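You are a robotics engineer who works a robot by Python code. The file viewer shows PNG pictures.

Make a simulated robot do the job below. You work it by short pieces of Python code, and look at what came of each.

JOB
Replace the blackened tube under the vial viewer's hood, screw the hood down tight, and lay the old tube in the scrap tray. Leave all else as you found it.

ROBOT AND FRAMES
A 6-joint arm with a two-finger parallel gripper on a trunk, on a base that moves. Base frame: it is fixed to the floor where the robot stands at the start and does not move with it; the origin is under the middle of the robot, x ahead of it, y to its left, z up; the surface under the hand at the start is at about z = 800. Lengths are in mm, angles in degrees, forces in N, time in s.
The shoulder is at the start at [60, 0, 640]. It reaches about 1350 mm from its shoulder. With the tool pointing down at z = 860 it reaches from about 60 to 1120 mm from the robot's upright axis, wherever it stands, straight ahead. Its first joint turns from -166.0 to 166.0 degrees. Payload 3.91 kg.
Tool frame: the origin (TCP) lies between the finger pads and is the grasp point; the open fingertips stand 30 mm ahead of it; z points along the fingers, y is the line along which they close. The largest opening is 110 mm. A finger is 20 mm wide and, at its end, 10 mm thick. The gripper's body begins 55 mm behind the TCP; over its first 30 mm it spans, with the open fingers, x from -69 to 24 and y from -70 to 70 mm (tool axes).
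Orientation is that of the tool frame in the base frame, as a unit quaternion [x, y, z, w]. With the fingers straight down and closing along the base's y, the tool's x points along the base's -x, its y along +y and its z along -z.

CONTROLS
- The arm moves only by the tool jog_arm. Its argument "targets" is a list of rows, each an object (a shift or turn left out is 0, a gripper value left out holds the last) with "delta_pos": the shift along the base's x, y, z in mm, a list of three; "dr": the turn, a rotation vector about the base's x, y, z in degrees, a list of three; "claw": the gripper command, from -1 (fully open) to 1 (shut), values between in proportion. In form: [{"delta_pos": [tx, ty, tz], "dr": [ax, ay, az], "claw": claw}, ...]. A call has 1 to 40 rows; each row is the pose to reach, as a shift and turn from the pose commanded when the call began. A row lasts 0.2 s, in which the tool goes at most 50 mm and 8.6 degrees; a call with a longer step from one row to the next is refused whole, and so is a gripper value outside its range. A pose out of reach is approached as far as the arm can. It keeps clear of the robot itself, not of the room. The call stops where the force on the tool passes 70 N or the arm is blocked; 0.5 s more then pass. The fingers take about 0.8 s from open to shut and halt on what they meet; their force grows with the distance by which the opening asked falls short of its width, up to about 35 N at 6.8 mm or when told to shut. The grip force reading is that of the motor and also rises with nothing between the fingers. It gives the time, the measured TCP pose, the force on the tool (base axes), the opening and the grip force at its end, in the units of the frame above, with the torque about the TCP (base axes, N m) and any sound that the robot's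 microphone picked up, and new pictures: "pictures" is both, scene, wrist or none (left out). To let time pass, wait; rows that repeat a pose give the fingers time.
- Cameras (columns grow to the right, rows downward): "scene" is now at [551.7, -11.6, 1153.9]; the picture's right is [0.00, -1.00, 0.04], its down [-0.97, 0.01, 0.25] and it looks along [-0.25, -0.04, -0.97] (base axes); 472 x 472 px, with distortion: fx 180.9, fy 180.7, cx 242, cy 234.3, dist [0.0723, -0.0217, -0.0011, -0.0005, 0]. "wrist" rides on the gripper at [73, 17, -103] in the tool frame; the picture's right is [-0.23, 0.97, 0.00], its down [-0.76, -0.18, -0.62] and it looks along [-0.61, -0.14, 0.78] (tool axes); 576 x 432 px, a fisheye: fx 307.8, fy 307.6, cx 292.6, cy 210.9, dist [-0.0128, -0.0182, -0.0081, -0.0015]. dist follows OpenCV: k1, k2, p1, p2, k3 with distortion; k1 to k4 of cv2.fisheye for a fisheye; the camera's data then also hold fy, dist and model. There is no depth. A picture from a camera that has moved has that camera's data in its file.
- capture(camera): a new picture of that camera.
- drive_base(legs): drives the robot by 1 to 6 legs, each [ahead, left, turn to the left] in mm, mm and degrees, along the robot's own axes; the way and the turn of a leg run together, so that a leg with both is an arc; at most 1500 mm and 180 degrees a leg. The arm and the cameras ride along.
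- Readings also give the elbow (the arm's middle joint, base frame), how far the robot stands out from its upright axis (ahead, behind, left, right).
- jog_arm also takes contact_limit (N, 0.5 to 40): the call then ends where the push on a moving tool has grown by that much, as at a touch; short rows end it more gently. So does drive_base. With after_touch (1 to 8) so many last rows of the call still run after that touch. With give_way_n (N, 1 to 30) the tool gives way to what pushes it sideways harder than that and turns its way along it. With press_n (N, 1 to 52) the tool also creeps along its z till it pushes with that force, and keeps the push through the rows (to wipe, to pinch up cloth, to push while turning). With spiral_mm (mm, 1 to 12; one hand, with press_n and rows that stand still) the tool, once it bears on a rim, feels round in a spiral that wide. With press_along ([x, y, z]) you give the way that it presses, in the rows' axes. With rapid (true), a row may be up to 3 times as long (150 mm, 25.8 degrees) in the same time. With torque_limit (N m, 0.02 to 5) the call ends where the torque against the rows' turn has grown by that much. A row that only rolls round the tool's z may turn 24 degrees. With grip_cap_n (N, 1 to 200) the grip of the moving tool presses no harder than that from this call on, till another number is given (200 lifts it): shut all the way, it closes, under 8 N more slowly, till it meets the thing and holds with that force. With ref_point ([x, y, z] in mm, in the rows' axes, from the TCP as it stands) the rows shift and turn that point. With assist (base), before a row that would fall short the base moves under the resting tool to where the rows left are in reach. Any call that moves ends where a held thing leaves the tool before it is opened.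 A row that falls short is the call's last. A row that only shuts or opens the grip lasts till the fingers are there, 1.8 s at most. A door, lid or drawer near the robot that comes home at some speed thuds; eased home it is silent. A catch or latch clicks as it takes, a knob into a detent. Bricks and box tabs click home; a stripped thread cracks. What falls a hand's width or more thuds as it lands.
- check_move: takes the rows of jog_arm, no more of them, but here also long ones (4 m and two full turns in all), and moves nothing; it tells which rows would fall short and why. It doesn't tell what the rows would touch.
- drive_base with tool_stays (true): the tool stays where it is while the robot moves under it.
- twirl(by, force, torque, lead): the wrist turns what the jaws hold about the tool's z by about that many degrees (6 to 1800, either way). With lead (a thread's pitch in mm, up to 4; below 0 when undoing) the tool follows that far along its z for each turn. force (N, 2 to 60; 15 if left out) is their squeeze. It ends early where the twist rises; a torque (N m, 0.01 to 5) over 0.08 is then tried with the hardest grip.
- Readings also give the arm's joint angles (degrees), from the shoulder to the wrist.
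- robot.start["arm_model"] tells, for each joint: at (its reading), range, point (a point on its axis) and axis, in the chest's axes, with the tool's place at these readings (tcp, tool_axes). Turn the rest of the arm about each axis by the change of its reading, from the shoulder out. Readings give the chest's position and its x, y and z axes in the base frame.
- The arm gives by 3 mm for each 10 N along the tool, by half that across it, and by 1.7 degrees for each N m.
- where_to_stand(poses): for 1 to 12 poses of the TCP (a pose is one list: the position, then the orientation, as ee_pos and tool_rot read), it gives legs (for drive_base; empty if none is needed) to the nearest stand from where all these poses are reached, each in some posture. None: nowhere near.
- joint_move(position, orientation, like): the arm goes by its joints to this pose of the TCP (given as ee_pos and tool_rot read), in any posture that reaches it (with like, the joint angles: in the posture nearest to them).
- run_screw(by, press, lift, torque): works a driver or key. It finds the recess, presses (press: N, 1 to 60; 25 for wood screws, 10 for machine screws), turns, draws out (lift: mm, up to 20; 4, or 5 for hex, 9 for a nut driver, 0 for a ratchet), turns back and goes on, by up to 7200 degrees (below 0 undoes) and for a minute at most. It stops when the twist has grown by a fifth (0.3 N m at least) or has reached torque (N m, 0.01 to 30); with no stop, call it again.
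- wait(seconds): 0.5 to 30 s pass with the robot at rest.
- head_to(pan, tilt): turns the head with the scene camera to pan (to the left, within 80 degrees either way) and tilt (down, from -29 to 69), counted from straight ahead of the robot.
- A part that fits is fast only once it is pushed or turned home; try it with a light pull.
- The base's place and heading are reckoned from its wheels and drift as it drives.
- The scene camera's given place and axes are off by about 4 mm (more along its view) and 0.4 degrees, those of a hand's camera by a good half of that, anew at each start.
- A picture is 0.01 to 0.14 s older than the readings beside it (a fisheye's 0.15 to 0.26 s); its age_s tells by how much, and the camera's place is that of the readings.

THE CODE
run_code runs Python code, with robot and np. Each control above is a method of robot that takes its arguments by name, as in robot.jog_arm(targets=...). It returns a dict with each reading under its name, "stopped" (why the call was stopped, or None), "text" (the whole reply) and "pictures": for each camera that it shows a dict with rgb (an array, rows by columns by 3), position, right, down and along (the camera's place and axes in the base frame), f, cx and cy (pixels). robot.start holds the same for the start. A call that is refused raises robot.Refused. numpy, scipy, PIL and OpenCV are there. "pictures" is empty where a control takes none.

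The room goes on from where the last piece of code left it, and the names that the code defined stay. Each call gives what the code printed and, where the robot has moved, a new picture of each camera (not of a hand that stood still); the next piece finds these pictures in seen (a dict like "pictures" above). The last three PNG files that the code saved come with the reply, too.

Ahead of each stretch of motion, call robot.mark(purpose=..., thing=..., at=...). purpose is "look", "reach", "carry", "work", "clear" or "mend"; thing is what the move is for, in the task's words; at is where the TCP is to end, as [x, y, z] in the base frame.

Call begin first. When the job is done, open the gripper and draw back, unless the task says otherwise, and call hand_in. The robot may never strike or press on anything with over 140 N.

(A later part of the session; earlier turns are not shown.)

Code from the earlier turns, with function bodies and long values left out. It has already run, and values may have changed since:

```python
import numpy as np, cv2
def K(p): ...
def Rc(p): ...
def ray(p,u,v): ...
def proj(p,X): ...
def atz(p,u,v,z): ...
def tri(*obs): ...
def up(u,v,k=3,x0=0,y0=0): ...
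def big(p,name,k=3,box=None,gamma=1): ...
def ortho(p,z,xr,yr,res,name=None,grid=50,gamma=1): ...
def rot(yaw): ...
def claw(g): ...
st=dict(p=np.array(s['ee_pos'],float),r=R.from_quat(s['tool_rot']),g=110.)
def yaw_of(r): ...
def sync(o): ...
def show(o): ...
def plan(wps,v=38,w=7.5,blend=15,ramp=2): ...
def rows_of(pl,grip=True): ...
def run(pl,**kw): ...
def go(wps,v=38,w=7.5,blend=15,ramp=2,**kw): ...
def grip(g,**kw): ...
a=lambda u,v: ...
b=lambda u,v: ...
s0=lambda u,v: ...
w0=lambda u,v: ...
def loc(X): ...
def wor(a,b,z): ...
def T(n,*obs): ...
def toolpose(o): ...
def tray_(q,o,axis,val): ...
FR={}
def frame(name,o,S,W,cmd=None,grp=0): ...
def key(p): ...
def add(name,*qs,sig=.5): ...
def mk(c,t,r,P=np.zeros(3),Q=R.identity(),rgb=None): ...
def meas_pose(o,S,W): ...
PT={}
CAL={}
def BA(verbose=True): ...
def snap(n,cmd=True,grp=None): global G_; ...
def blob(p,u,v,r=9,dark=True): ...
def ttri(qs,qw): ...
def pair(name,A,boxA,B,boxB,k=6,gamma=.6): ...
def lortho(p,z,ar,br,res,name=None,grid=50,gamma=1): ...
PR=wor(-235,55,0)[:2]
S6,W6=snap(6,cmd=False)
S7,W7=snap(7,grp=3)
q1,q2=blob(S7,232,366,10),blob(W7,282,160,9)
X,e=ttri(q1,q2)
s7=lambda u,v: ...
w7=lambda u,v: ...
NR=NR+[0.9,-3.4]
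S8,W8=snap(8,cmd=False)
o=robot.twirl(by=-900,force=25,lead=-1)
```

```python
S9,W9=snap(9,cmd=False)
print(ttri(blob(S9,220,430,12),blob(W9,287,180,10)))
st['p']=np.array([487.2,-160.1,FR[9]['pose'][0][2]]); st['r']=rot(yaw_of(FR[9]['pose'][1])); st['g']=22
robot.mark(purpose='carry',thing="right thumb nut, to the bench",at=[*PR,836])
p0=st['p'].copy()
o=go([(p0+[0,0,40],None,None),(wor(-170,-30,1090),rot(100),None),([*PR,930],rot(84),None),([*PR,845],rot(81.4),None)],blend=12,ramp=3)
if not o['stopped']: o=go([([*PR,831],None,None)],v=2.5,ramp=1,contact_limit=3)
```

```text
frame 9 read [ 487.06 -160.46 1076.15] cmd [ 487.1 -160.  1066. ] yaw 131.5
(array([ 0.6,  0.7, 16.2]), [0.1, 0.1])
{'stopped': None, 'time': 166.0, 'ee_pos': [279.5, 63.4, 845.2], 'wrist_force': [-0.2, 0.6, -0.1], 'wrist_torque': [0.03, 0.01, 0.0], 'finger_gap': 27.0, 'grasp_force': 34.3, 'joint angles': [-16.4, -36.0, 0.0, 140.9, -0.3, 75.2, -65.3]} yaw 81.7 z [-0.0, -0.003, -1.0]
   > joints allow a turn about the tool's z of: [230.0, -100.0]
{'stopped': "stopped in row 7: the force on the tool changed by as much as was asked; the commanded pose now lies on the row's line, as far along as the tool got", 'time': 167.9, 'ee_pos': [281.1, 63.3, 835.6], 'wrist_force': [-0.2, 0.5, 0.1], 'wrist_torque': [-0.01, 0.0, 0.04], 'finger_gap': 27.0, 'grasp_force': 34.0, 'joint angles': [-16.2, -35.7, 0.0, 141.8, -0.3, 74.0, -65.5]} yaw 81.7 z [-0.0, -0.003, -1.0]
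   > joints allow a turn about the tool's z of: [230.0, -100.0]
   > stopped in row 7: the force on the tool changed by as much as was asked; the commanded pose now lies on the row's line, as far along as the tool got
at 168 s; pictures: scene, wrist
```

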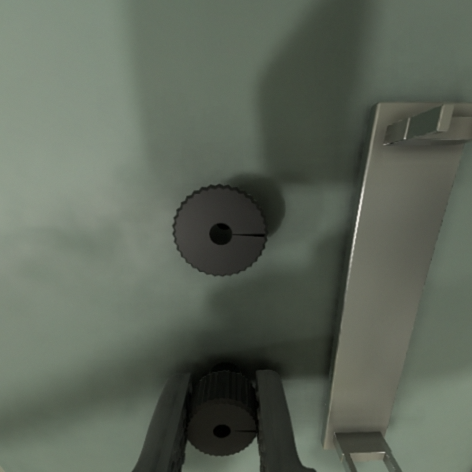

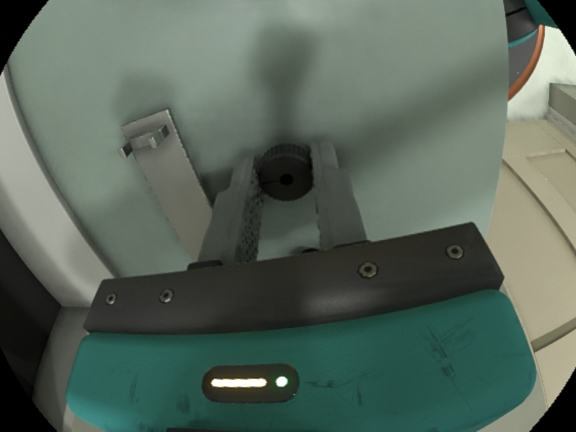

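```python
S10,W10=snap(10,cmd=False); st['p']=np.array([*(PR+[-.5,-.2]),FR[10]['pose'][0][2]]); st['r']=rot(81.4)
print('nut L on bench',atz(FR[10]['s'],*blob(S10,221,234,17)[1:],819.5),'nut R in hand',ttri(blob(S10,220,430,12),blob(W10,287,180,10)))
BA()
big(S10,'a.png',4,(280,80,472,472),.6); big(W10,'b.png',8,(100,90,220,190),.7)
robot.mark(purpose='clear',thing="right thumb nut",at=[*PR,880])
grip(42)
HC=(PT['nutL']+PT['nutR'])/2; d=PT['nutL']-PT['nutR']; YAW=np.degrees(np.arctan2(d[1],d[0])); print(HC,YAW,np.linalg.norm(d))
U=np.array([d[0],d[1],0])/np.linalg.norm(d[:2]); HG=(HC+25*U)[:2]
robot.mark(purpose='reach',thing="viewer's hood",at=[*HG,1036])
o=go([([*PR,895],None,None),(wor(-130,35,1085),rot(YAW),72),([*HG,1100],None,76),([*HG,1075],None,76)],blend=14,ramp=3)
```

```text
frame 10 read [280.89  63.36 835.72] cmd [281.1  63.3 835.6] yaw 81.7
nut L on bench [292.9  136.44 819.5 ] nut R in hand (array([ 0.3,  0.4, 16. ]), [0.0, 0.0])
cal [ 0.23 -2.02  2.01 -0.1  -0.27  0.07  2.26  3.66 -2.78 -0.2   0.12 -0.04
  9.16] off {0: array([0.57, 0.3 , 0.49]), 1: array([0.54, 0.48, 1.14]), 2: array([ 1.  ,  0.28, -0.03]), 3: array([-0.64,  1.48, -0.12])} rms px 0.35 [(('hNR', 0, 'W'), [-1.6, -0.2])]
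8 [ 487.31 -160.21 1070.85] cmd None read [ 487.31 -160.21 1070.85] yaw 131.58
9 [ 487.06 -160.46 1076.15] cmd None read [ 487.06 -160.46 1076.15] yaw 131.54
10 [280.89  63.36 835.72] cmd None read [280.89  63.36 835.72] yaw 81.73
bNL [457.84 150.74 809.36] [-73.6 167.4 809.4]
bNR [ 408.46 -180.54  808.17] [ -72.9 -167.5  808.2]
dFL [589.93 131.61 987.65] [ 59.8 168.3 987.6]
dFR [ 539.28 -201.12  988.39] [  59.5 -168.3  988.4]
dNL [488.19 146.47 988.29] [-43.  167.7 988.3]
dNR [ 438.59 -185.41  989.09] [ -42.4 -167.8  989.1]
hFL [ 556.52  121.53 1030.76] [  28.3  153.3 1030.8]
hFLb [556.08 121.95 989.  ] [ 27.8 153.6 989. ]
hFR [ 510.45 -181.76 1030.66] [  28.1 -153.5 1030.7]
hNL [ 502.28  129.86 1030.78] [ -26.6  153.4 1030.8]
hNLb [502.13 129.93 990.13] [-26.7 153.5 990.1]
hNR [ 456.75 -173.69 1031.21] [ -26.2 -153.5 1031.2]
hNRb [ 456.26 -173.75  989.73] [ -26.7 -153.7  989.7]
nutL [ 526.49  106.47 1050.86] [   0.9  133.9 1050.9]
nutR [ 486.48 -158.52 1050.99] [   0.9 -134.1 1051. ]
tFL [733.41 223.86 800.  ] [187.9 280.9 800. ]
trA [225.55 -37.64 830.81] [-275.1  -53.6  830.8]
trB [ 197.12 -303.62  833.59] [-263.5 -320.8  833.6]
tubeL [684.41 131.52 814.2 ] [153.3 182.3 814.2]
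tubeR [574.26 -58.38 813.07] [ 72.8 -21.9 813.1]
{'stopped': None, 'time': 168.5, 'ee_pos': [281.2, 63.1, 835.1], 'wrist_force': [0.2, -0.4, 0.0], 'wrist_torque': [0.0, -0.02, 0.03], 'finger_gap': 41.7, 'grasp_force': 0.1, 'joint angles': [-16.1, -35.7, 0.0, 141.8, -0.2, 73.9, -65.5]} yaw 81.7 z [-0.0, -0.003, -1.0]
   > mean force: [0.04, -0.24, -0.23]
   > joints allow a turn about the tool's z of: [230.0, -100.0]
[ 506.48  -26.02 1050.93] 81.41486016622669 267.986501260334
{'stopped': None, 'time': 172.9, 'ee_pos': [510.2, -0.5, 1074.8], 'wrist_force': [0.7, -1.0, 0.5], 'wrist_torque': [0.0, -0.03, 0.0], 'finger_gap': 77.0, 'grasp_force': 0.1, 'joint angles': [0.1, -13.9, 0.0, 103.1, -0.3, 90.9, -81.6]} yaw 81.6 z [-0.002, -0.007, -1.0]
   > joints allow a turn about the tool's z of: [250.0, -90.0]
at 173 s; pictures: scene, wrist, a.png, b.png
```

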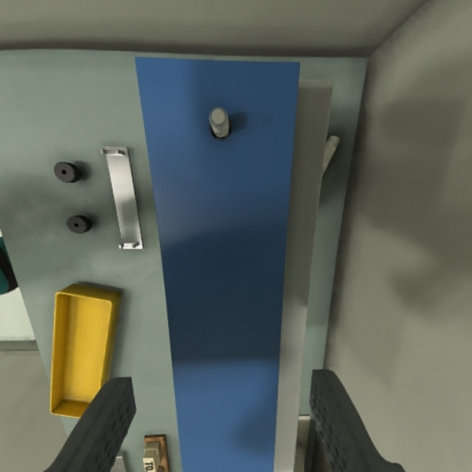

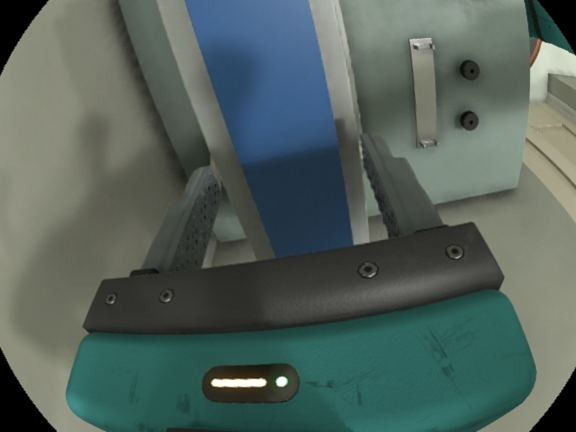

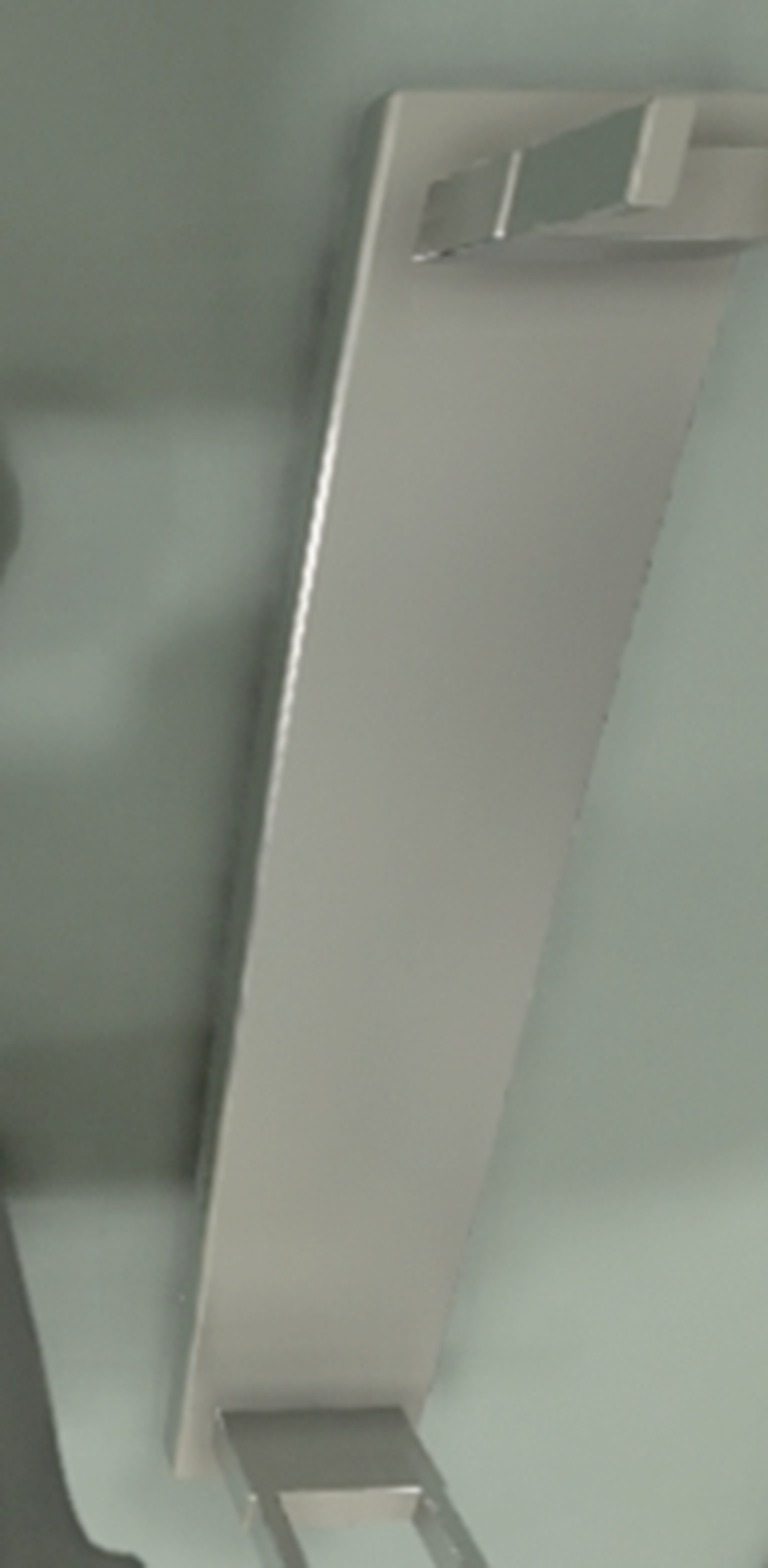

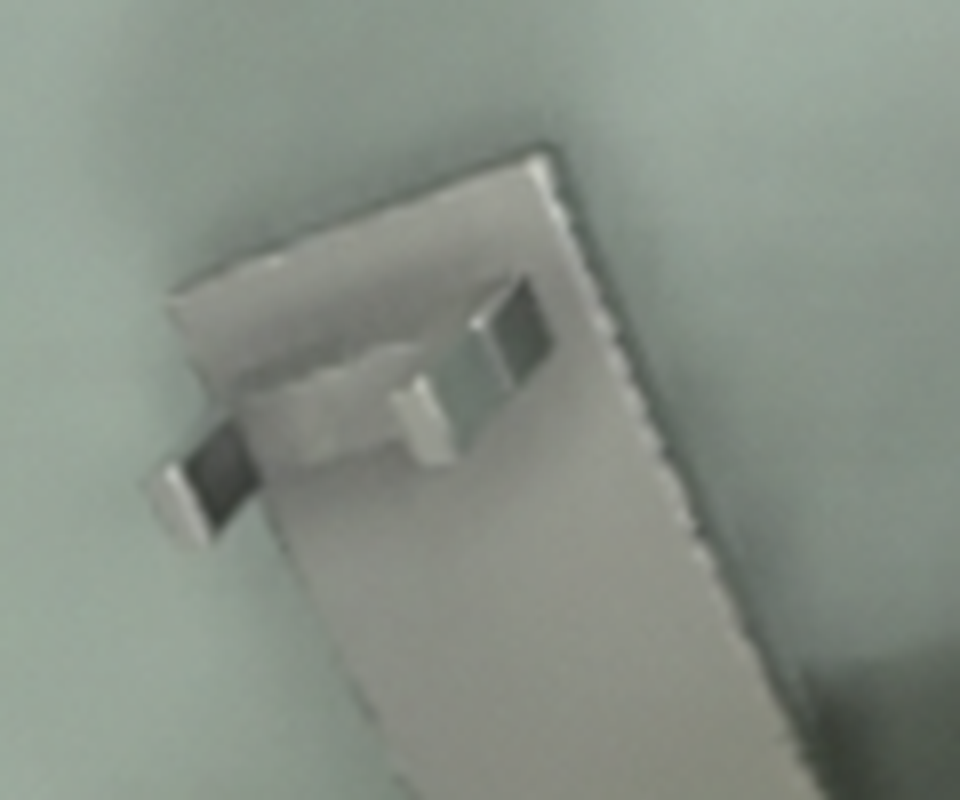

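```python
S11,W11=snap(11,grp=4)
def tcam(c): return mk(c,*CAL[c])
def hood_edges(p,c,zt,rows):
    rgb=p['rgb'].astype(float); m=(rgb[...,2]-rgb[...,0])/(rgb[...,2]+rgb[...,0]+1); L=[];Rr=[]
    for v in rows:
        r=m[v-1:v+2].mean(0); idx=np.where(r>.15)[0]
        if len(idx)<30: continue
        segs=np.split(idx,np.where(np.diff(idx)>1)[0]+1); sg=max(segs,key=len); g=rgb[v-1:v+2,:,0].mean(0)
        for u,lst in((sg[0],L),(sg[-1],Rr)):
            d=np.abs(np.diff(g[u-4:u+5])); d=np.maximum(d-.25*d.max(),0); ue=u-3.5+(d*np.arange(8)).sum()/d.sum(); lst.append(atz(tcam(c),ue,v,zt))
    out=[]
    for E in(np.array(L),np.array(Rr)):
        k=np.polyfit(E[:,0],E[:,1],1); out.append(k); print(c,'edge y0 %.2f ang %.2f rms %.2f'%(k[1],np.degrees(k[0]),np.std(E[:,1]-np.polyval(k,E[:,0]))))
    print('  centre y %.2f width %.1f ang %.2f'%((out[0][1]+out[1][1])/2,abs(out[0][1]-out[1][1]),np.degrees(out[0][0]+out[1][0])/2))
hood_edges(S11,'S',44,range(70,465,8)); hood_edges(W11,'W',44,range(5,240,6))
big(S11,'a.png',7,(120,40,350,160),.7)
```

```text
frame 11 read [ 510.19   -1.34 1074.38] cmd [ 510.22   -1.31 1075.  ] yaw 81.6
S edge y0 28.04 ang 1.44 rms 5.74
S edge y0 -27.39 ang -0.93 rms 5.99
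  centre y 0.33 width 55.4 ang 0.26
W edge y0 -27.32 ang 0.11 rms 0.10
W edge y0 28.21 ang 0.20 rms 0.11
  centre y 0.44 width 55.5 ang 0.15
at 173 s; pictures: a.png
```

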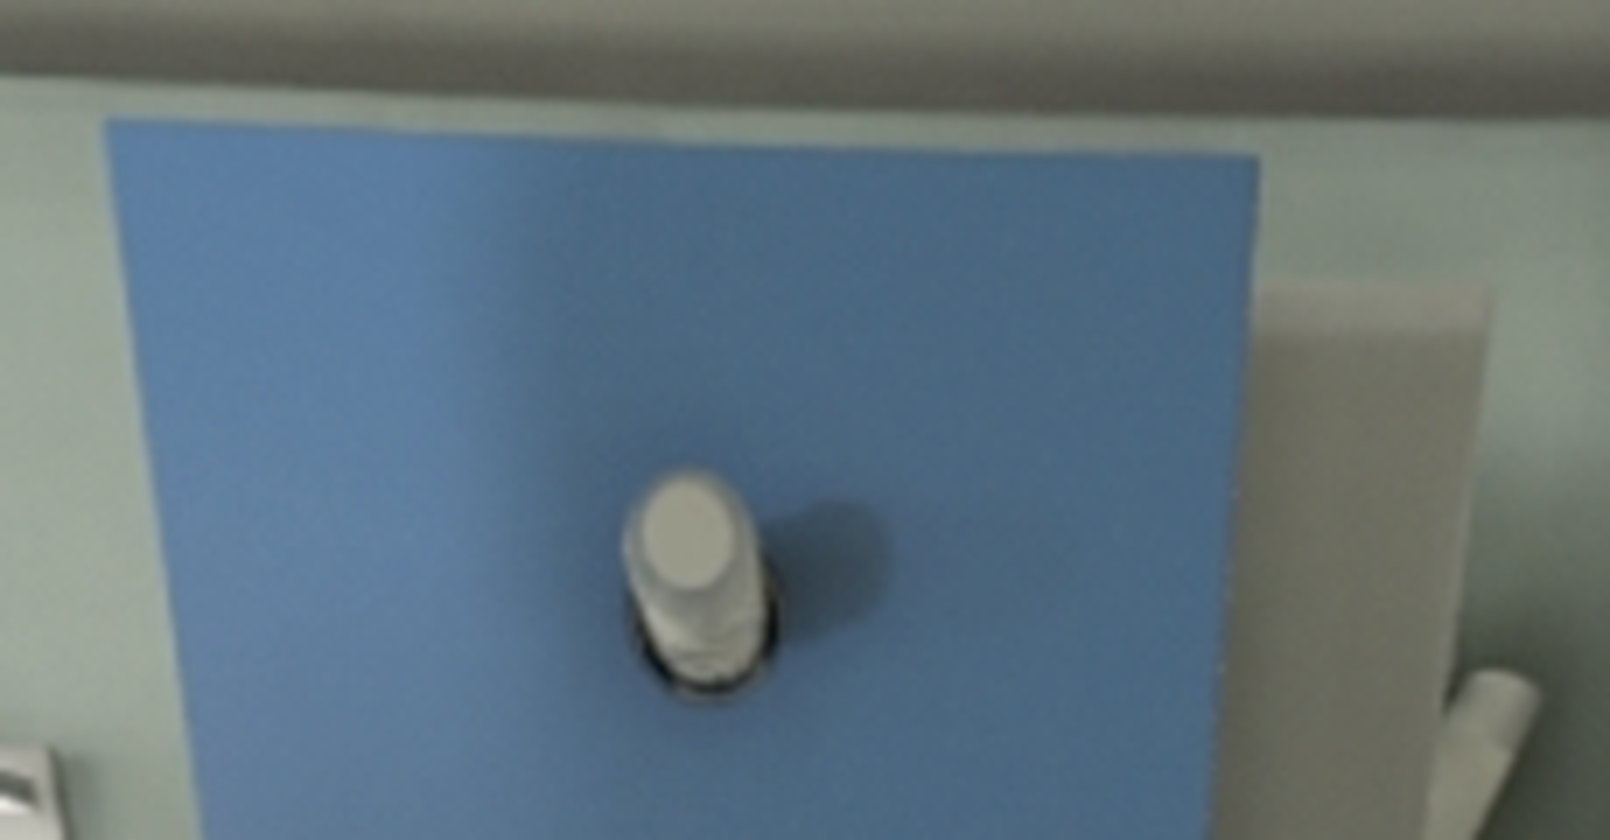

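```python
s11=lambda u,v:(S11,*up(u,v,7,120,40))
add('hNL',s11(104,119));add('hFL',s11(1260,157));add('dFL',s11(1494,285),sig=1)
print('hole in tool',atz(tcam('S'),*s11(706,612)[1:],44))
o=go([([*HG,1036],None,68)],v=16)
o=grip(0)
```

```text
hole in tool [-108.88    0.     44.  ]
{'stopped': None, 'time': 174.7, 'ee_pos': [509.1, -1.4, 1035.9], 'wrist_force': [-0.2, 0.6, 0.2], 'wrist_torque': [0.0, 0.02, 0.04], 'finger_gap': 67.5, 'grasp_force': 0.1, 'joint angles': [0.0, -14.3, 0.0, 107.5, -0.4, 86.6, -81.5]} yaw 81.6 z [0.002, -0.009, -1.0]
   > joints allow a turn about the tool's z of: [250.0, -90.0]
{'stopped': None, 'time': 175.7, 'ee_pos': [509.1, -1.3, 1036.0], 'wrist_force': [-0.6, 0.4, -0.5], 'wrist_torque': [-0.03, -0.06, -0.05], 'finger_gap': 55.6, 'grasp_force': 35.2, 'joint angles': [0.0, -14.3, 0.0, 107.5, -0.4, 86.6, -81.5]} yaw 81.6 z [-0.001, -0.008, -1.0]
   > mean force: [-0.05, -0.05, -0.14]
   > joints allow a turn about the tool's z of: [250.0, -90.0]
at 176 s; pictures: scene, wrist
```

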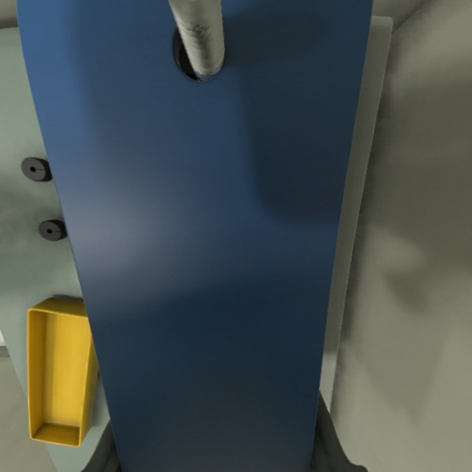

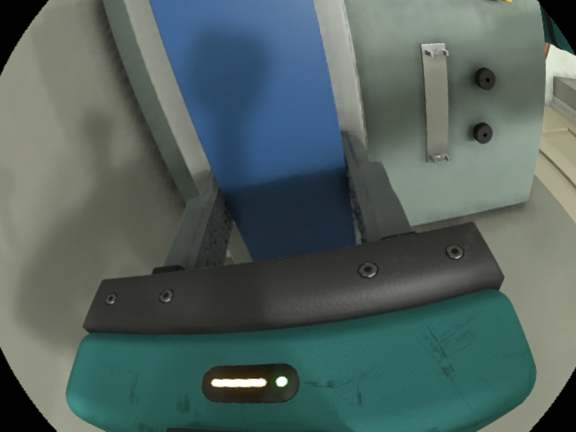

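```python
S12,W12=snap(12)
hood_edges(W12,'W',5,range(5,120,4))
HP=wor(-130,-175,0)[:2]
robot.mark(purpose='carry',thing="hood, to the bench",at=[*HP,847])
o=go([([*(HG+[.6,0]),1054],None,None)],v=5,ramp=1,contact_limit=14)
if not o['stopped']:
    o=go([([*(HG+[.6,0]),1128],None,None),(wor(-130,-70,1120),None,None),([*HP,1030],None,None),([*HP,862],None,None)],v=34,blend=10,ramp=3)
```

```text
frame 12 read [ 509.4    -1.66 1035.07] cmd [ 510.22   -1.31 1036.  ] yaw 81.5
W edge y0 -27.76 ang 0.07 rms 0.03
W edge y0 27.80 ang 0.14 rms 0.04
  centre y 0.02 width 55.6 ang 0.10
{'stopped': None, 'time': 177.2, 'ee_pos': [511.5, -1.4, 1053.5], 'wrist_force': [0.1, -0.5, -1.1], 'wrist_torque': [0.05, -0.02, 0.0], 'finger_gap': 55.6, 'grasp_force': 35.3, 'joint angles': [0.1, -14.1, 0.0, 105.4, -0.3, 88.5, -81.6]} yaw 81.4 z [-0.002, -0.004, -1.0]
   > joints allow a turn about the tool's z of: [250.0, -90.0]
{'stopped': None, 'time': 181.4, 'ee_pos': [351.2, -178.9, 861.1], 'wrist_force': [-0.7, -0.9, -1.2], 'wrist_torque': [0.02, 0.0, 0.02], 'finger_gap': 55.6, 'grasp_force': 34.9, 'joint angles': [31.6, -23.3, 0.0, 132.4, -0.3, 70.7, -113.0]} yaw 81.4 z [-0.002, -0.004, -1.0]
   > joints allow a turn about the tool's z of: [280.0, -60.0]
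at 181 s; pictures: scene, wrist
```

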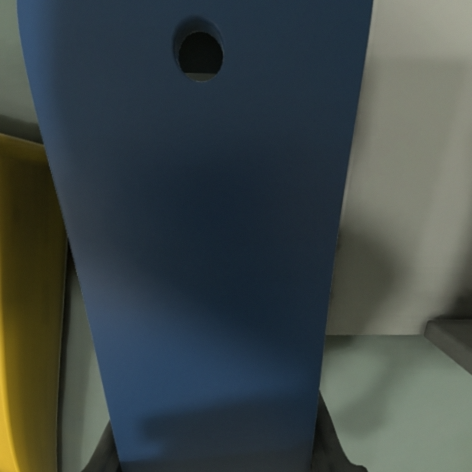

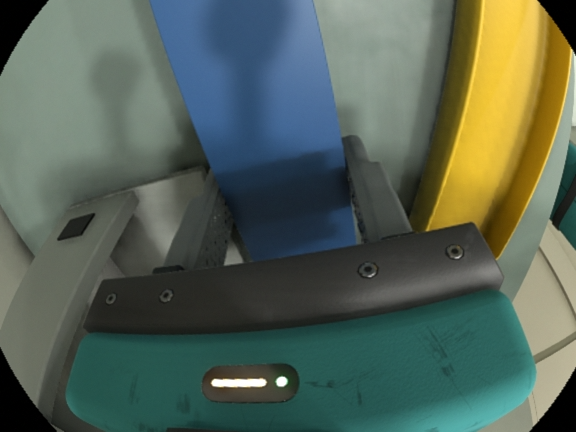

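```python
S13,W13=snap(13)
o=go([([*HP,841],None,None)],v=3,ramp=1,contact_limit=4)
big(W13,'a.png',10,(30,180,140,280),.5)
```

```text
frame 13 read [ 350.82 -179.04  861.22] cmd [ 350.89 -179.39  862.  ] yaw 81.5
{'stopped': "stopped in row 8: the force on the tool changed by as much as was asked; the commanded pose now lies on the row's line, as far along as the tool got", 'time': 183.6, 'ee_pos': [349.3, -179.2, 843.8], 'wrist_force': [0.5, 0.4, -1.3], 'wrist_torque': [-0.01, 0.01, -0.04], 'finger_gap': 55.6, 'grasp_force': 35.3, 'joint angles': [31.7, -22.9, 0.0, 133.9, -0.3, 68.7, -113.1]} yaw 81.5 z [0.001, -0.007, -1.0]
   > joints allow a turn about the tool's z of: [280.0, -60.0]
   > stopped in row 8: the force on the tool changed by as much as was asked; the commanded pose now lies on the row's line, as far along as the tool got
at 184 s; pictures: scene, wrist, a.png
```

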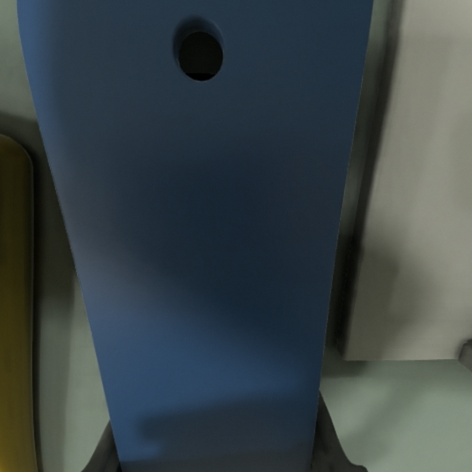

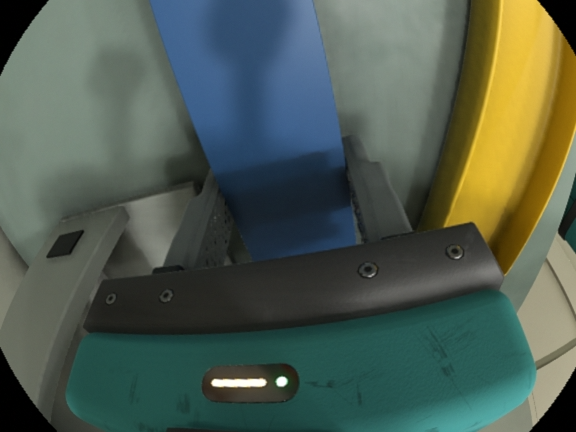

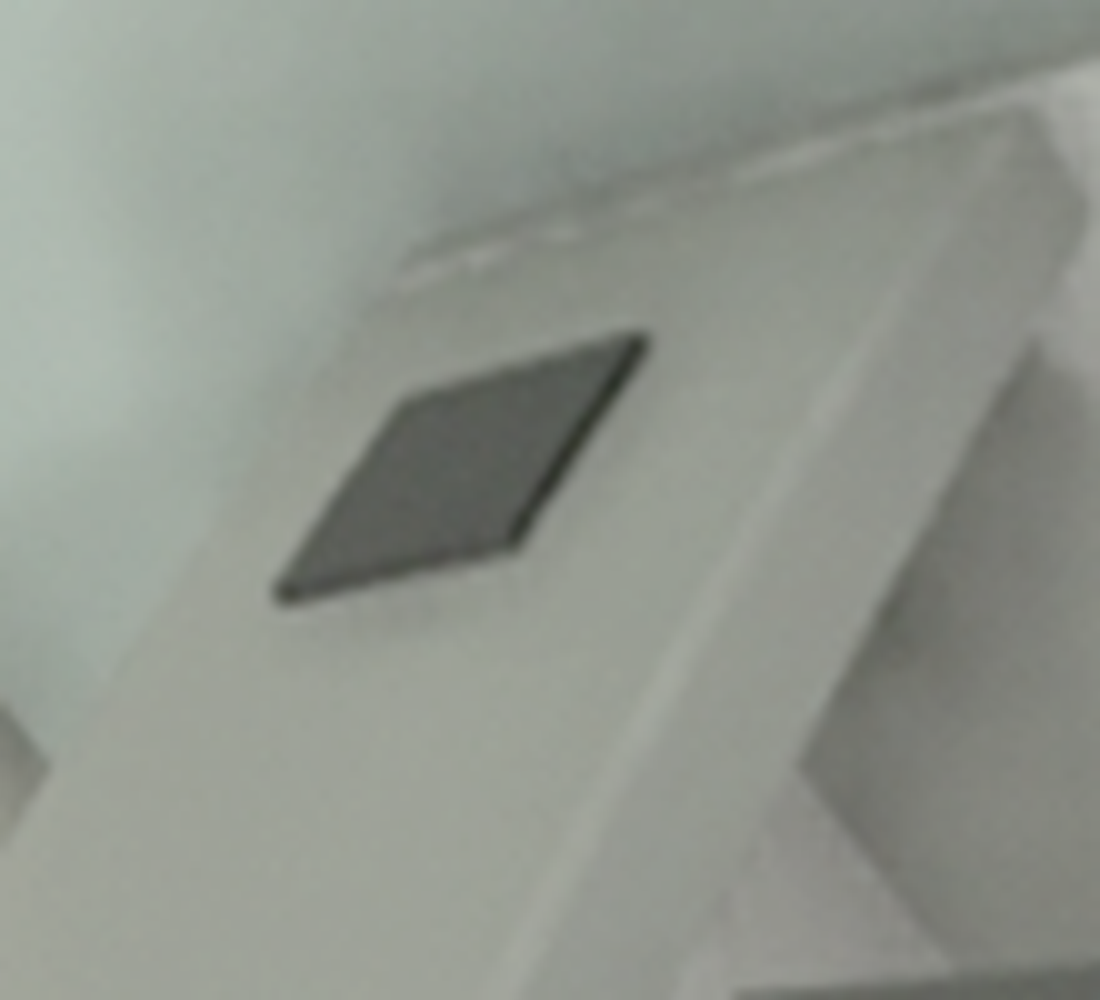

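```python
S14,W14=snap(14,cmd=False); st['p']=np.array([*HP,FR[14]['pose'][0][2]+.4]); st['r']=rot(YAW); HPZ=st['p'][2]
robot.mark(purpose='clear',thing="hood",at=[*HP,900])
grip(68)
TC=HC[:2]
robot.mark(purpose='reach',thing="blackened tube",at=[*TC,1028])
o=go([([*HP,915],None,None),(wor(-115,-70,1090),None,50),([*TC,1105],None,40),([*TC,1078],None,40)],blend=12,ramp=3)
```

```text
frame 14 read [ 349.21 -179.21  844.44] cmd [ 349.3 -179.2  843.8] yaw 81.5
{'stopped': None, 'time': 184.2, 'ee_pos': [352.1, -178.8, 845.4], 'wrist_force': [-0.1, -0.8, 0.4], 'wrist_torque': [0.0, 0.02, 0.01], 'finger_gap': 67.3, 'grasp_force': 0.1, 'joint angles': [31.6, -22.8, 0.0, 133.8, -0.3, 68.7, -112.9]} yaw 81.5 z [-0.002, -0.007, -1.0]
   > mean force: [-0.26, 0.59, -0.14]
   > joints allow a turn about the tool's z of: [280.0, -60.0]
{'stopped': None, 'time': 187.7, 'ee_pos': [506.6, -26.2, 1078.4], 'wrist_force': [-0.1, -0.2, 0.7], 'wrist_torque': [0.06, -0.01, 0.02], 'finger_gap': 41.8, 'grasp_force': 0.1, 'joint angles': [3.3, -14.2, 0.0, 102.9, -0.2, 91.2, -84.8]} yaw 81.4 z [0.001, -0.004, -1.0]
   > joints allow a turn about the tool's z of: [250.0, -80.0]
at 188 s; pictures: scene, wrist
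```

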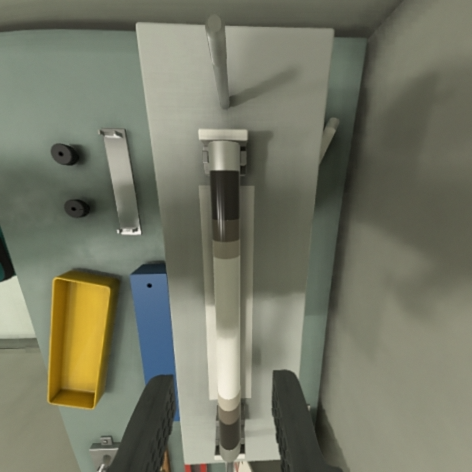

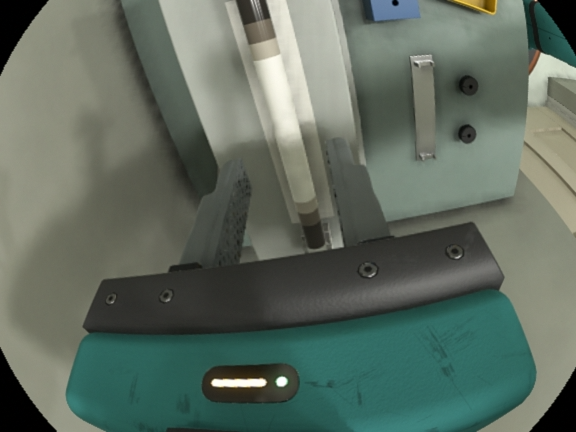

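```python
S15,W15=snap(15,grp=5)
pair('a.png',S15,(185,90,265,210),S15,(190,380,270,472),k=10,gamma=.8)
pair('b.png',W15,(270,170,350,270),W15,(215,0,305,100),k=10,gamma=.8)
big(S15,'c.png',6,(120,0,350,130),.8)
```

```text
frame 15 read [ 506.88  -26.18 1078.35] cmd [ 506.48  -26.02 1078.  ] yaw 81.5
at 188 s; pictures: a.png, b.png, c.png
```

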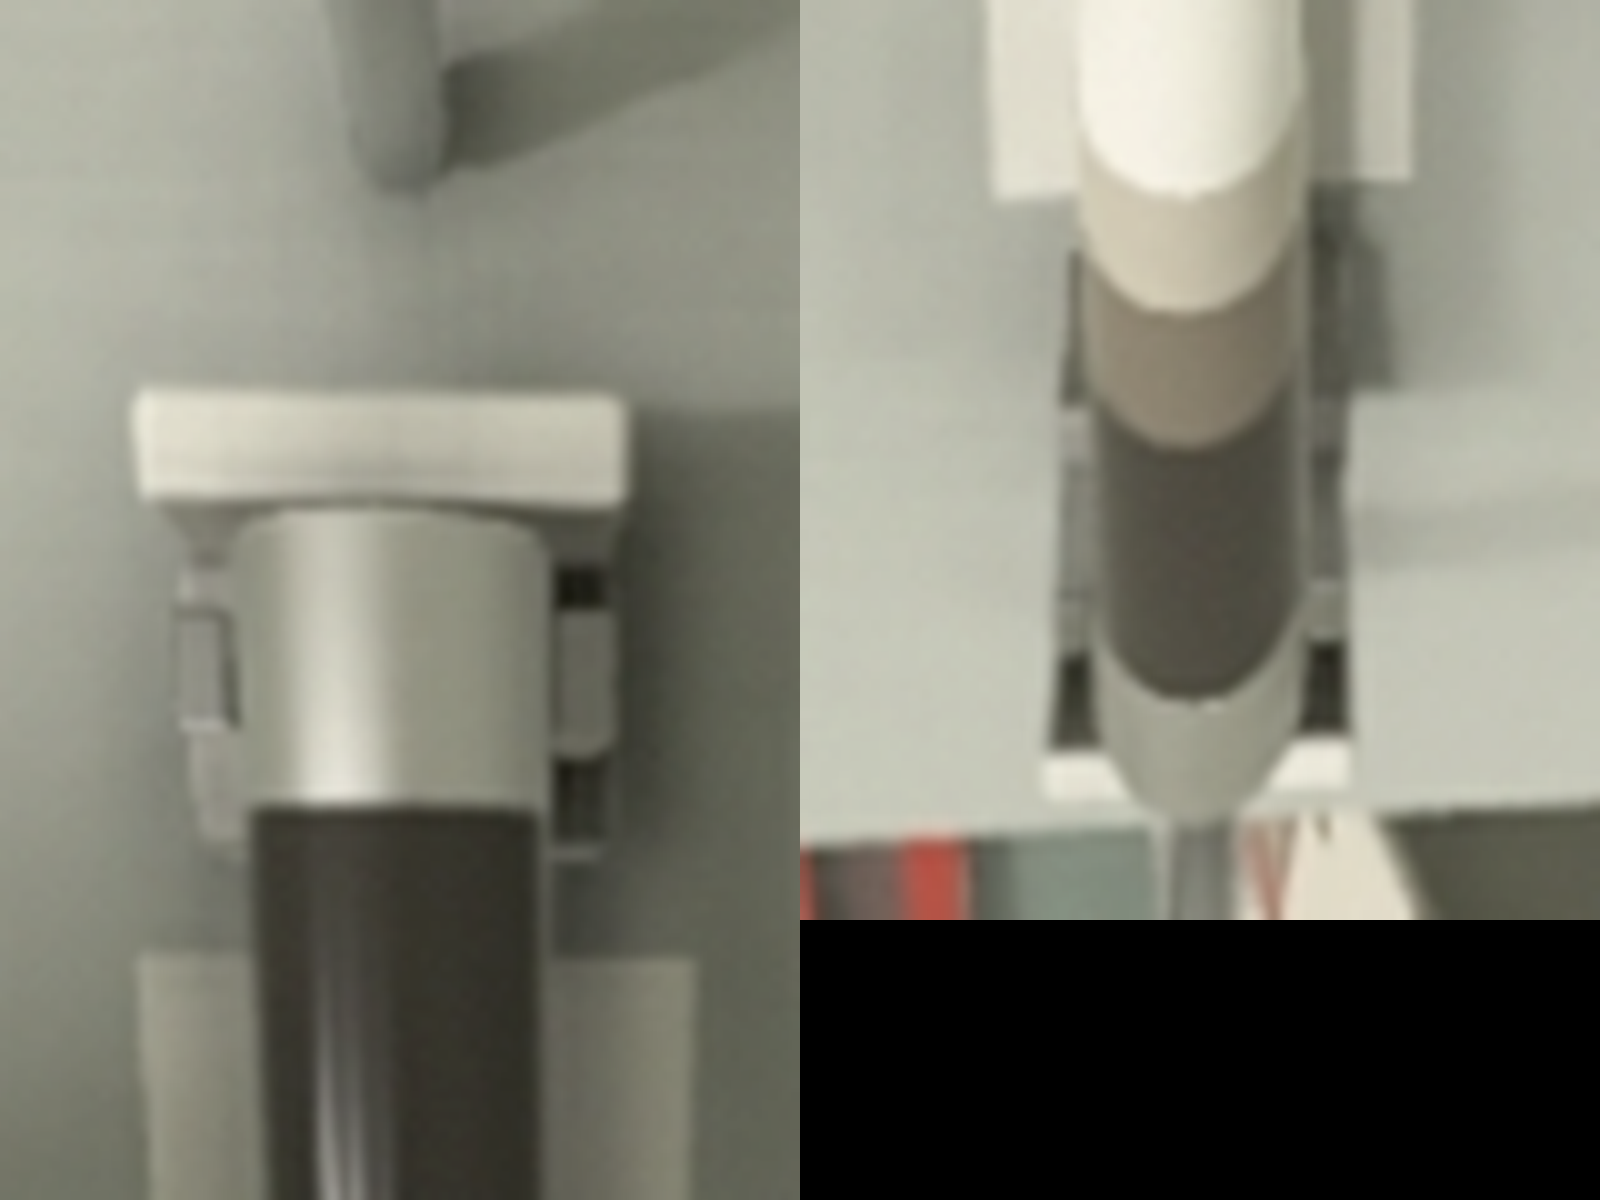

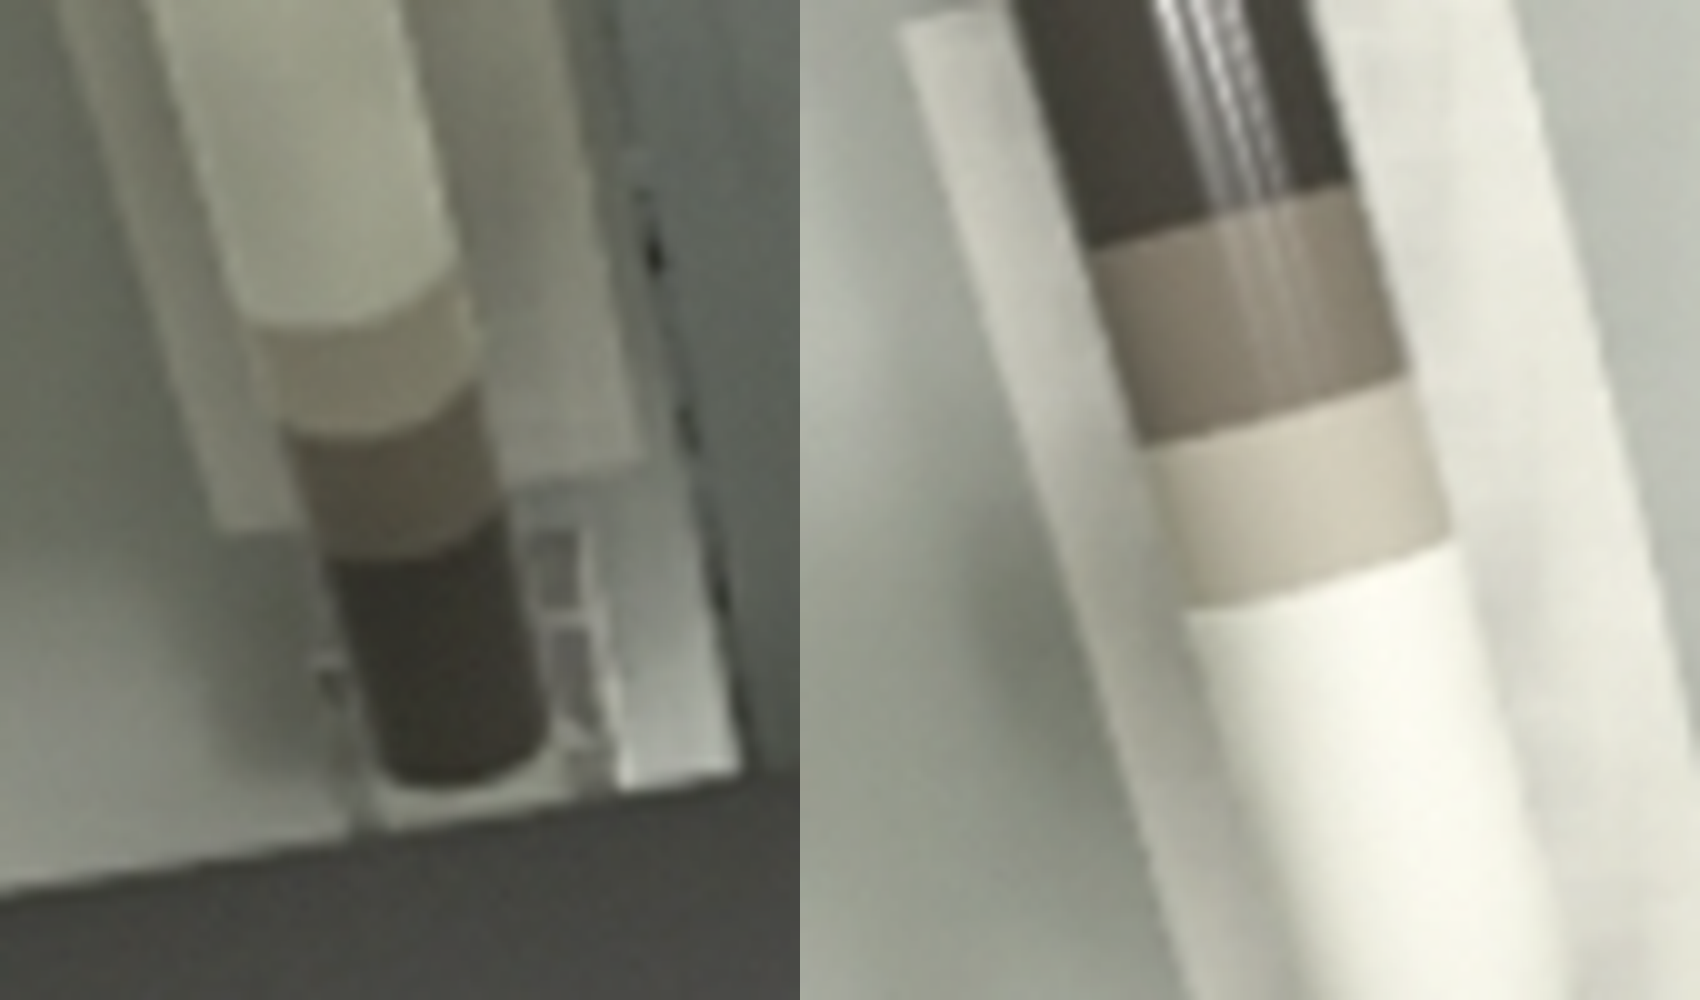

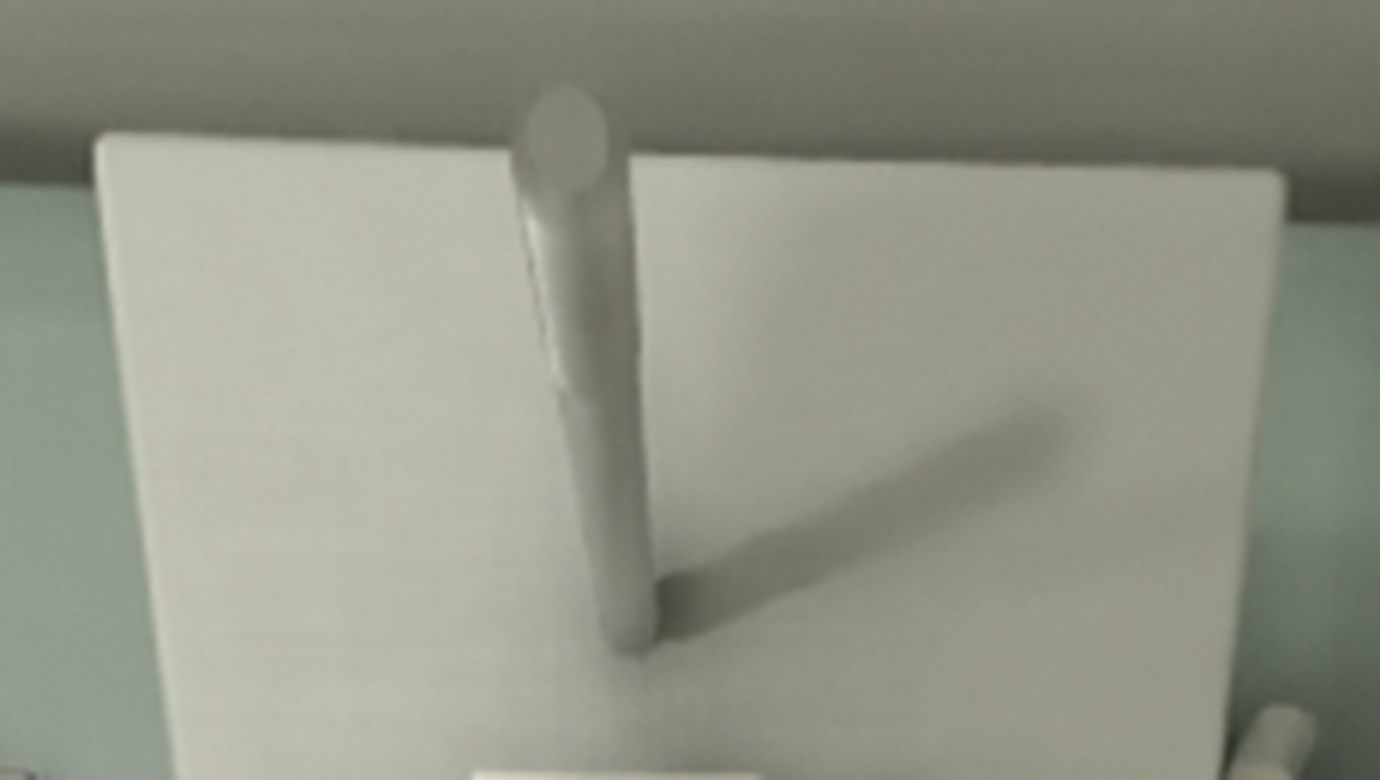

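```python
sa=lambda u,v:(S15,*up(u,v,10,185,90)); sb=lambda u,v:(S15,*up(u-800,v,10,190,380)); wa=lambda u,v:(W15,*up(u,v,10,270,170)); wb=lambda u,v:(W15,*up(u-800,v,10,215,0)); sc=lambda u,v:(S15,*up(u,v,6,120,0))
for n,q1,q2 in [('R white',sb(1183,199),wb(1305,593)),('R beige',sb(1186,314),wb(1260,424)),('R brown',sb(1188,448),wb(1207,219)),('L cap',sa(392,808),wa(450,787)),
  ('win L near',sa(138,955),wa(642,461)),('win L far',sa(698,960),wa(215,532)),('win R far',sb(1412,180),wb(900,24))]:
    print(n,ttri(q1,q2))
add('wLN',sa(138,955),wa(642,461));add('wLF',sa(698,960),wa(215,532));add('wRF',sb(1412,180),wb(900,24))
add('dNL',sc(94,132),sig=1);add('dFL',sc(1288,172),sig=1)
add('studL',sc(567,140),s11(688,535),sig=.4)
for z in (60,62,64):
    print(z,[ (n,atz(tcam('S'),*q[1:],z).round(1).tolist()) for n,q in dict(Lend=sa(385,510),Lcap=sa(392,808),Rcap=sb(1193,702),Rend=sb(1197,815),stop1=sa(140,500),stop2=sa(627,505),stop3=sa(135,392)).items()])
BA()
```

```text
R white (array([50.3,  0.5, 60.3]), [0.3, 0.3])
R beige (array([60.1,  0.5, 60.4]), [0.3, 0.3])
R brown (array([72. ,  0.6, 60.5]), [0.2, 0.2])
L cap (array([-95.2,  -0.4,  62.6]), [0.8, 0.8])
win L near (array([-88.6,  18.2,  89.7]), [0.4, 0.4])
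win L far (array([-88.5, -18.3,  90.4]), [0.3, 0.3])
win R far (array([ 89.8, -17.3,  88.3]), [0.1, 0.1])
60 [('Lend', [-108.0, 0.1, 60.0]), ('Lcap', [-95.1, 0.2, 60.0]), ('Rcap', [95.1, 0.8, 60.0]), ('Rend', [106.5, 0.7, 60.0]), ('stop1', [-108.2, 11.3, 60.0]), ('stop2', [-108.3, -11.2, 60.0]), ('stop3', [-112.6, 11.2, 60.0])]
62 [('Lend', [-108.4, 0.2, 62.0]), ('Lcap', [-95.3, 0.3, 62.0]), ('Rcap', [98.9, 0.9, 62.0]), ('Rend', [110.6, 0.8, 62.0]), ('stop1', [-108.7, 11.7, 62.0]), ('stop2', [-108.8, -11.3, 62.0]), ('stop3', [-113.1, 11.6, 62.0])]
64 [('Lend', [-108.9, 0.3, 64.0]), ('Lcap', [-95.5, 0.4, 64.0]), ('Rcap', [102.8, 1.0, 64.0]), ('Rend', [114.8, 0.9, 64.0]), ('stop1', [-109.1, 12.0, 64.0]), ('stop2', [-109.2, -11.5, 64.0]), ('stop3', [-113.7, 11.9, 64.0])]
cal [ 0.09 -2.12  2.05 -0.11 -0.21  0.1   2.41  3.55 -2.79 -0.23  0.06 -0.06
  9.18] off {0: array([0.49, 0.04, 0.55]), 1: array([0.54, 0.48, 1.14]), 2: array([ 1.  ,  0.28, -0.03]), 3: array([-0.67,  1.38,  0.01]), 4: array([-0.16,  0.21, -0.86]), 5: array([0.23, 0.06, 0.31])} rms px 0.33 [(('hNR', 0, 'W'), [-1.7, -0.1])]
13 [ 350.77 -179.12  861.17] cmd [ 350.89 -179.39  862.  ] read [ 350.82 -179.04  861.22] yaw 81.46
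14 [ 349.21 -179.21  844.44] cmd None read [ 349.21 -179.21  844.44] yaw 81.52
15 [ 506.72  -25.96 1078.31] cmd [ 506.48  -26.02 1078.  ] read [ 506.88  -26.18 1078.35] yaw 81.47
bNL [457.91 150.47 809.98] [-73.5 167.2 810. ]
bNR [ 408.72 -180.56  808.45] [ -72.7 -167.5  808.4]
dFL [589.98 131.05 988.03] [ 60.  167.7 988. ]
dFR [ 539.29 -201.2   988.66] [  59.5 -168.4  988.7]
dNL [487.92 146.11 988.87] [-43.2 167.3 988.9]
dNR [ 438.64 -185.51  989.21] [ -42.3 -167.9  989.2]
hFL [ 556.54  121.23 1030.83] [  28.4  153.  1030.8]
hFLb [556.02 121.64 989.02] [ 27.8 153.3 989. ]
hFR [ 510.47 -181.89 1030.81] [  28.2 -153.6 1030.8]
hNL [ 502.14  129.58 1030.88] [ -26.7  153.1 1030.9]
hNLb [502.02 129.7  990.41] [-26.8 153.2 990.4]
hNR [ 456.73 -173.8  1031.38] [ -26.2 -153.6 1031.4]
hNRb [ 456.3  -173.84  989.88] [ -26.6 -153.7  989.9]
nutL [ 526.44  106.18 1050.93] [   0.9  133.6 1050.9]
nutR [ 486.47 -158.65 1051.13] [   0.9 -134.2 1051.1]
studL [ 526.34  106.42 1040.81] [   0.7  133.8 1040.8]
tFL [733.22 223.49 800.17] [187.8 280.5 800.2]
trA [225.83 -37.75 831.59] [-274.8  -53.7  831.6]
trB [ 197.55 -303.08  834.5 ] [-263.1 -320.2  834.5]
tubeL [684.14 131.05 814.66] [153.1 181.8 814.7]
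tubeR [574.06 -58.55 813.42] [ 72.6 -22.1 813.4]
wLF [537.86  58.55 987.75] [ 19.3  88.2 987.8]
wLN [501.84  64.16 988.4 ] [-17.2  88.4 988.4]
wRF [ 510.52 -117.53  990.4 ] [ 18.6 -90.  990.4]
at 188 s; pictures: none, as the robot has not moved
```

```python
o=go([([*TC,1026],None,34)],v=18)
o=grip(0,grip_cap_n=25)
```

```text
{'stopped': None, 'time': 189.1, 'ee_pos': [505.6, -27.1, 1027.5], 'wrist_force': [0.6, 0.4, -0.5], 'wrist_torque': [0.03, 0.0, -0.04], 'finger_gap': 34.4, 'grasp_force': 0.0, 'joint angles': [3.3, -14.5, 0.0, 108.6, -0.2, 85.9, -84.7]} yaw 81.5 z [-0.003, -0.003, -1.0]
   > joints allow a turn about the tool's z of: [250.0, -80.0]
{'stopped': None, 'time': 190.5, 'ee_pos': [507.6, -25.2, 1025.7], 'wrist_force': [4.6, -0.9, 0.3], 'wrist_torque': [-0.01, -0.04, 0.02], 'finger_gap': 14.7, 'grasp_force': 21.0, 'joint angles': [3.2, -14.5, 0.0, 108.6, -0.2, 85.9, -84.7]} yaw 81.6 z [-0.003, -0.003, -1.0]
   > mean force: [2.16, -0.51, -0.09]
   > joints allow a turn about the tool's z of: [250.0, -80.0]
at 191 s; pictures: scene, wrist
```

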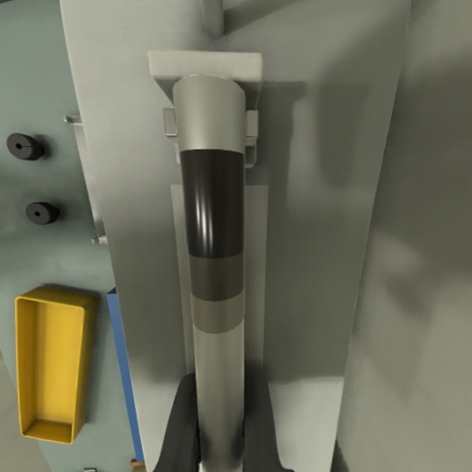

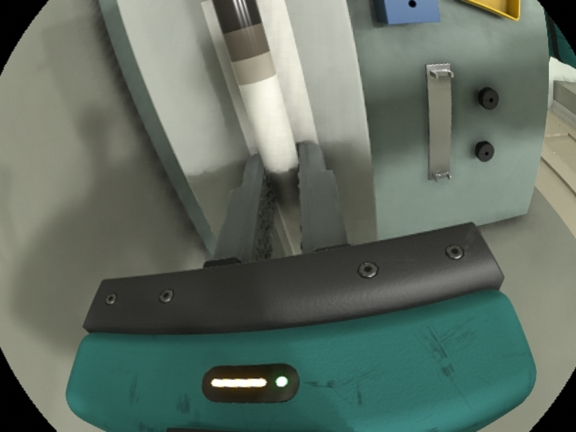

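```python
S16,W16=snap(16)
TC=TC+[.4,0]
robot.mark(purpose='work',thing="pull the blackened tube out of its clips",at=[*TC,1050])
o=go([([*TC,1028],None,None),([*TC,1052],None,None)],v=3,ramp=1,blend=0,contact_limit=36)
big(S16,'a.png',8,(135,20,285,200),.7)
```

```text
frame 16 read [ 507.14  -25.7  1025.64] cmd [ 506.48  -26.02 1026.  ] yaw 81.5
{'stopped': None, 'time': 192.9, 'ee_pos': [506.4, -26.1, 1050.9], 'wrist_force': [1.0, 0.3, -0.4], 'wrist_torque': [0.0, 0.0, 0.0], 'finger_gap': 14.7, 'grasp_force': 20.5, 'joint angles': [3.3, -14.4, 0.0, 105.8, -0.2, 88.6, -84.8]} yaw 81.6 z [-0.006, -0.002, -1.0]
   > joints allow a turn about the tool's z of: [250.0, -80.0]
   > heard: pop
at 193 s; pictures: scene, wrist, a.png
```

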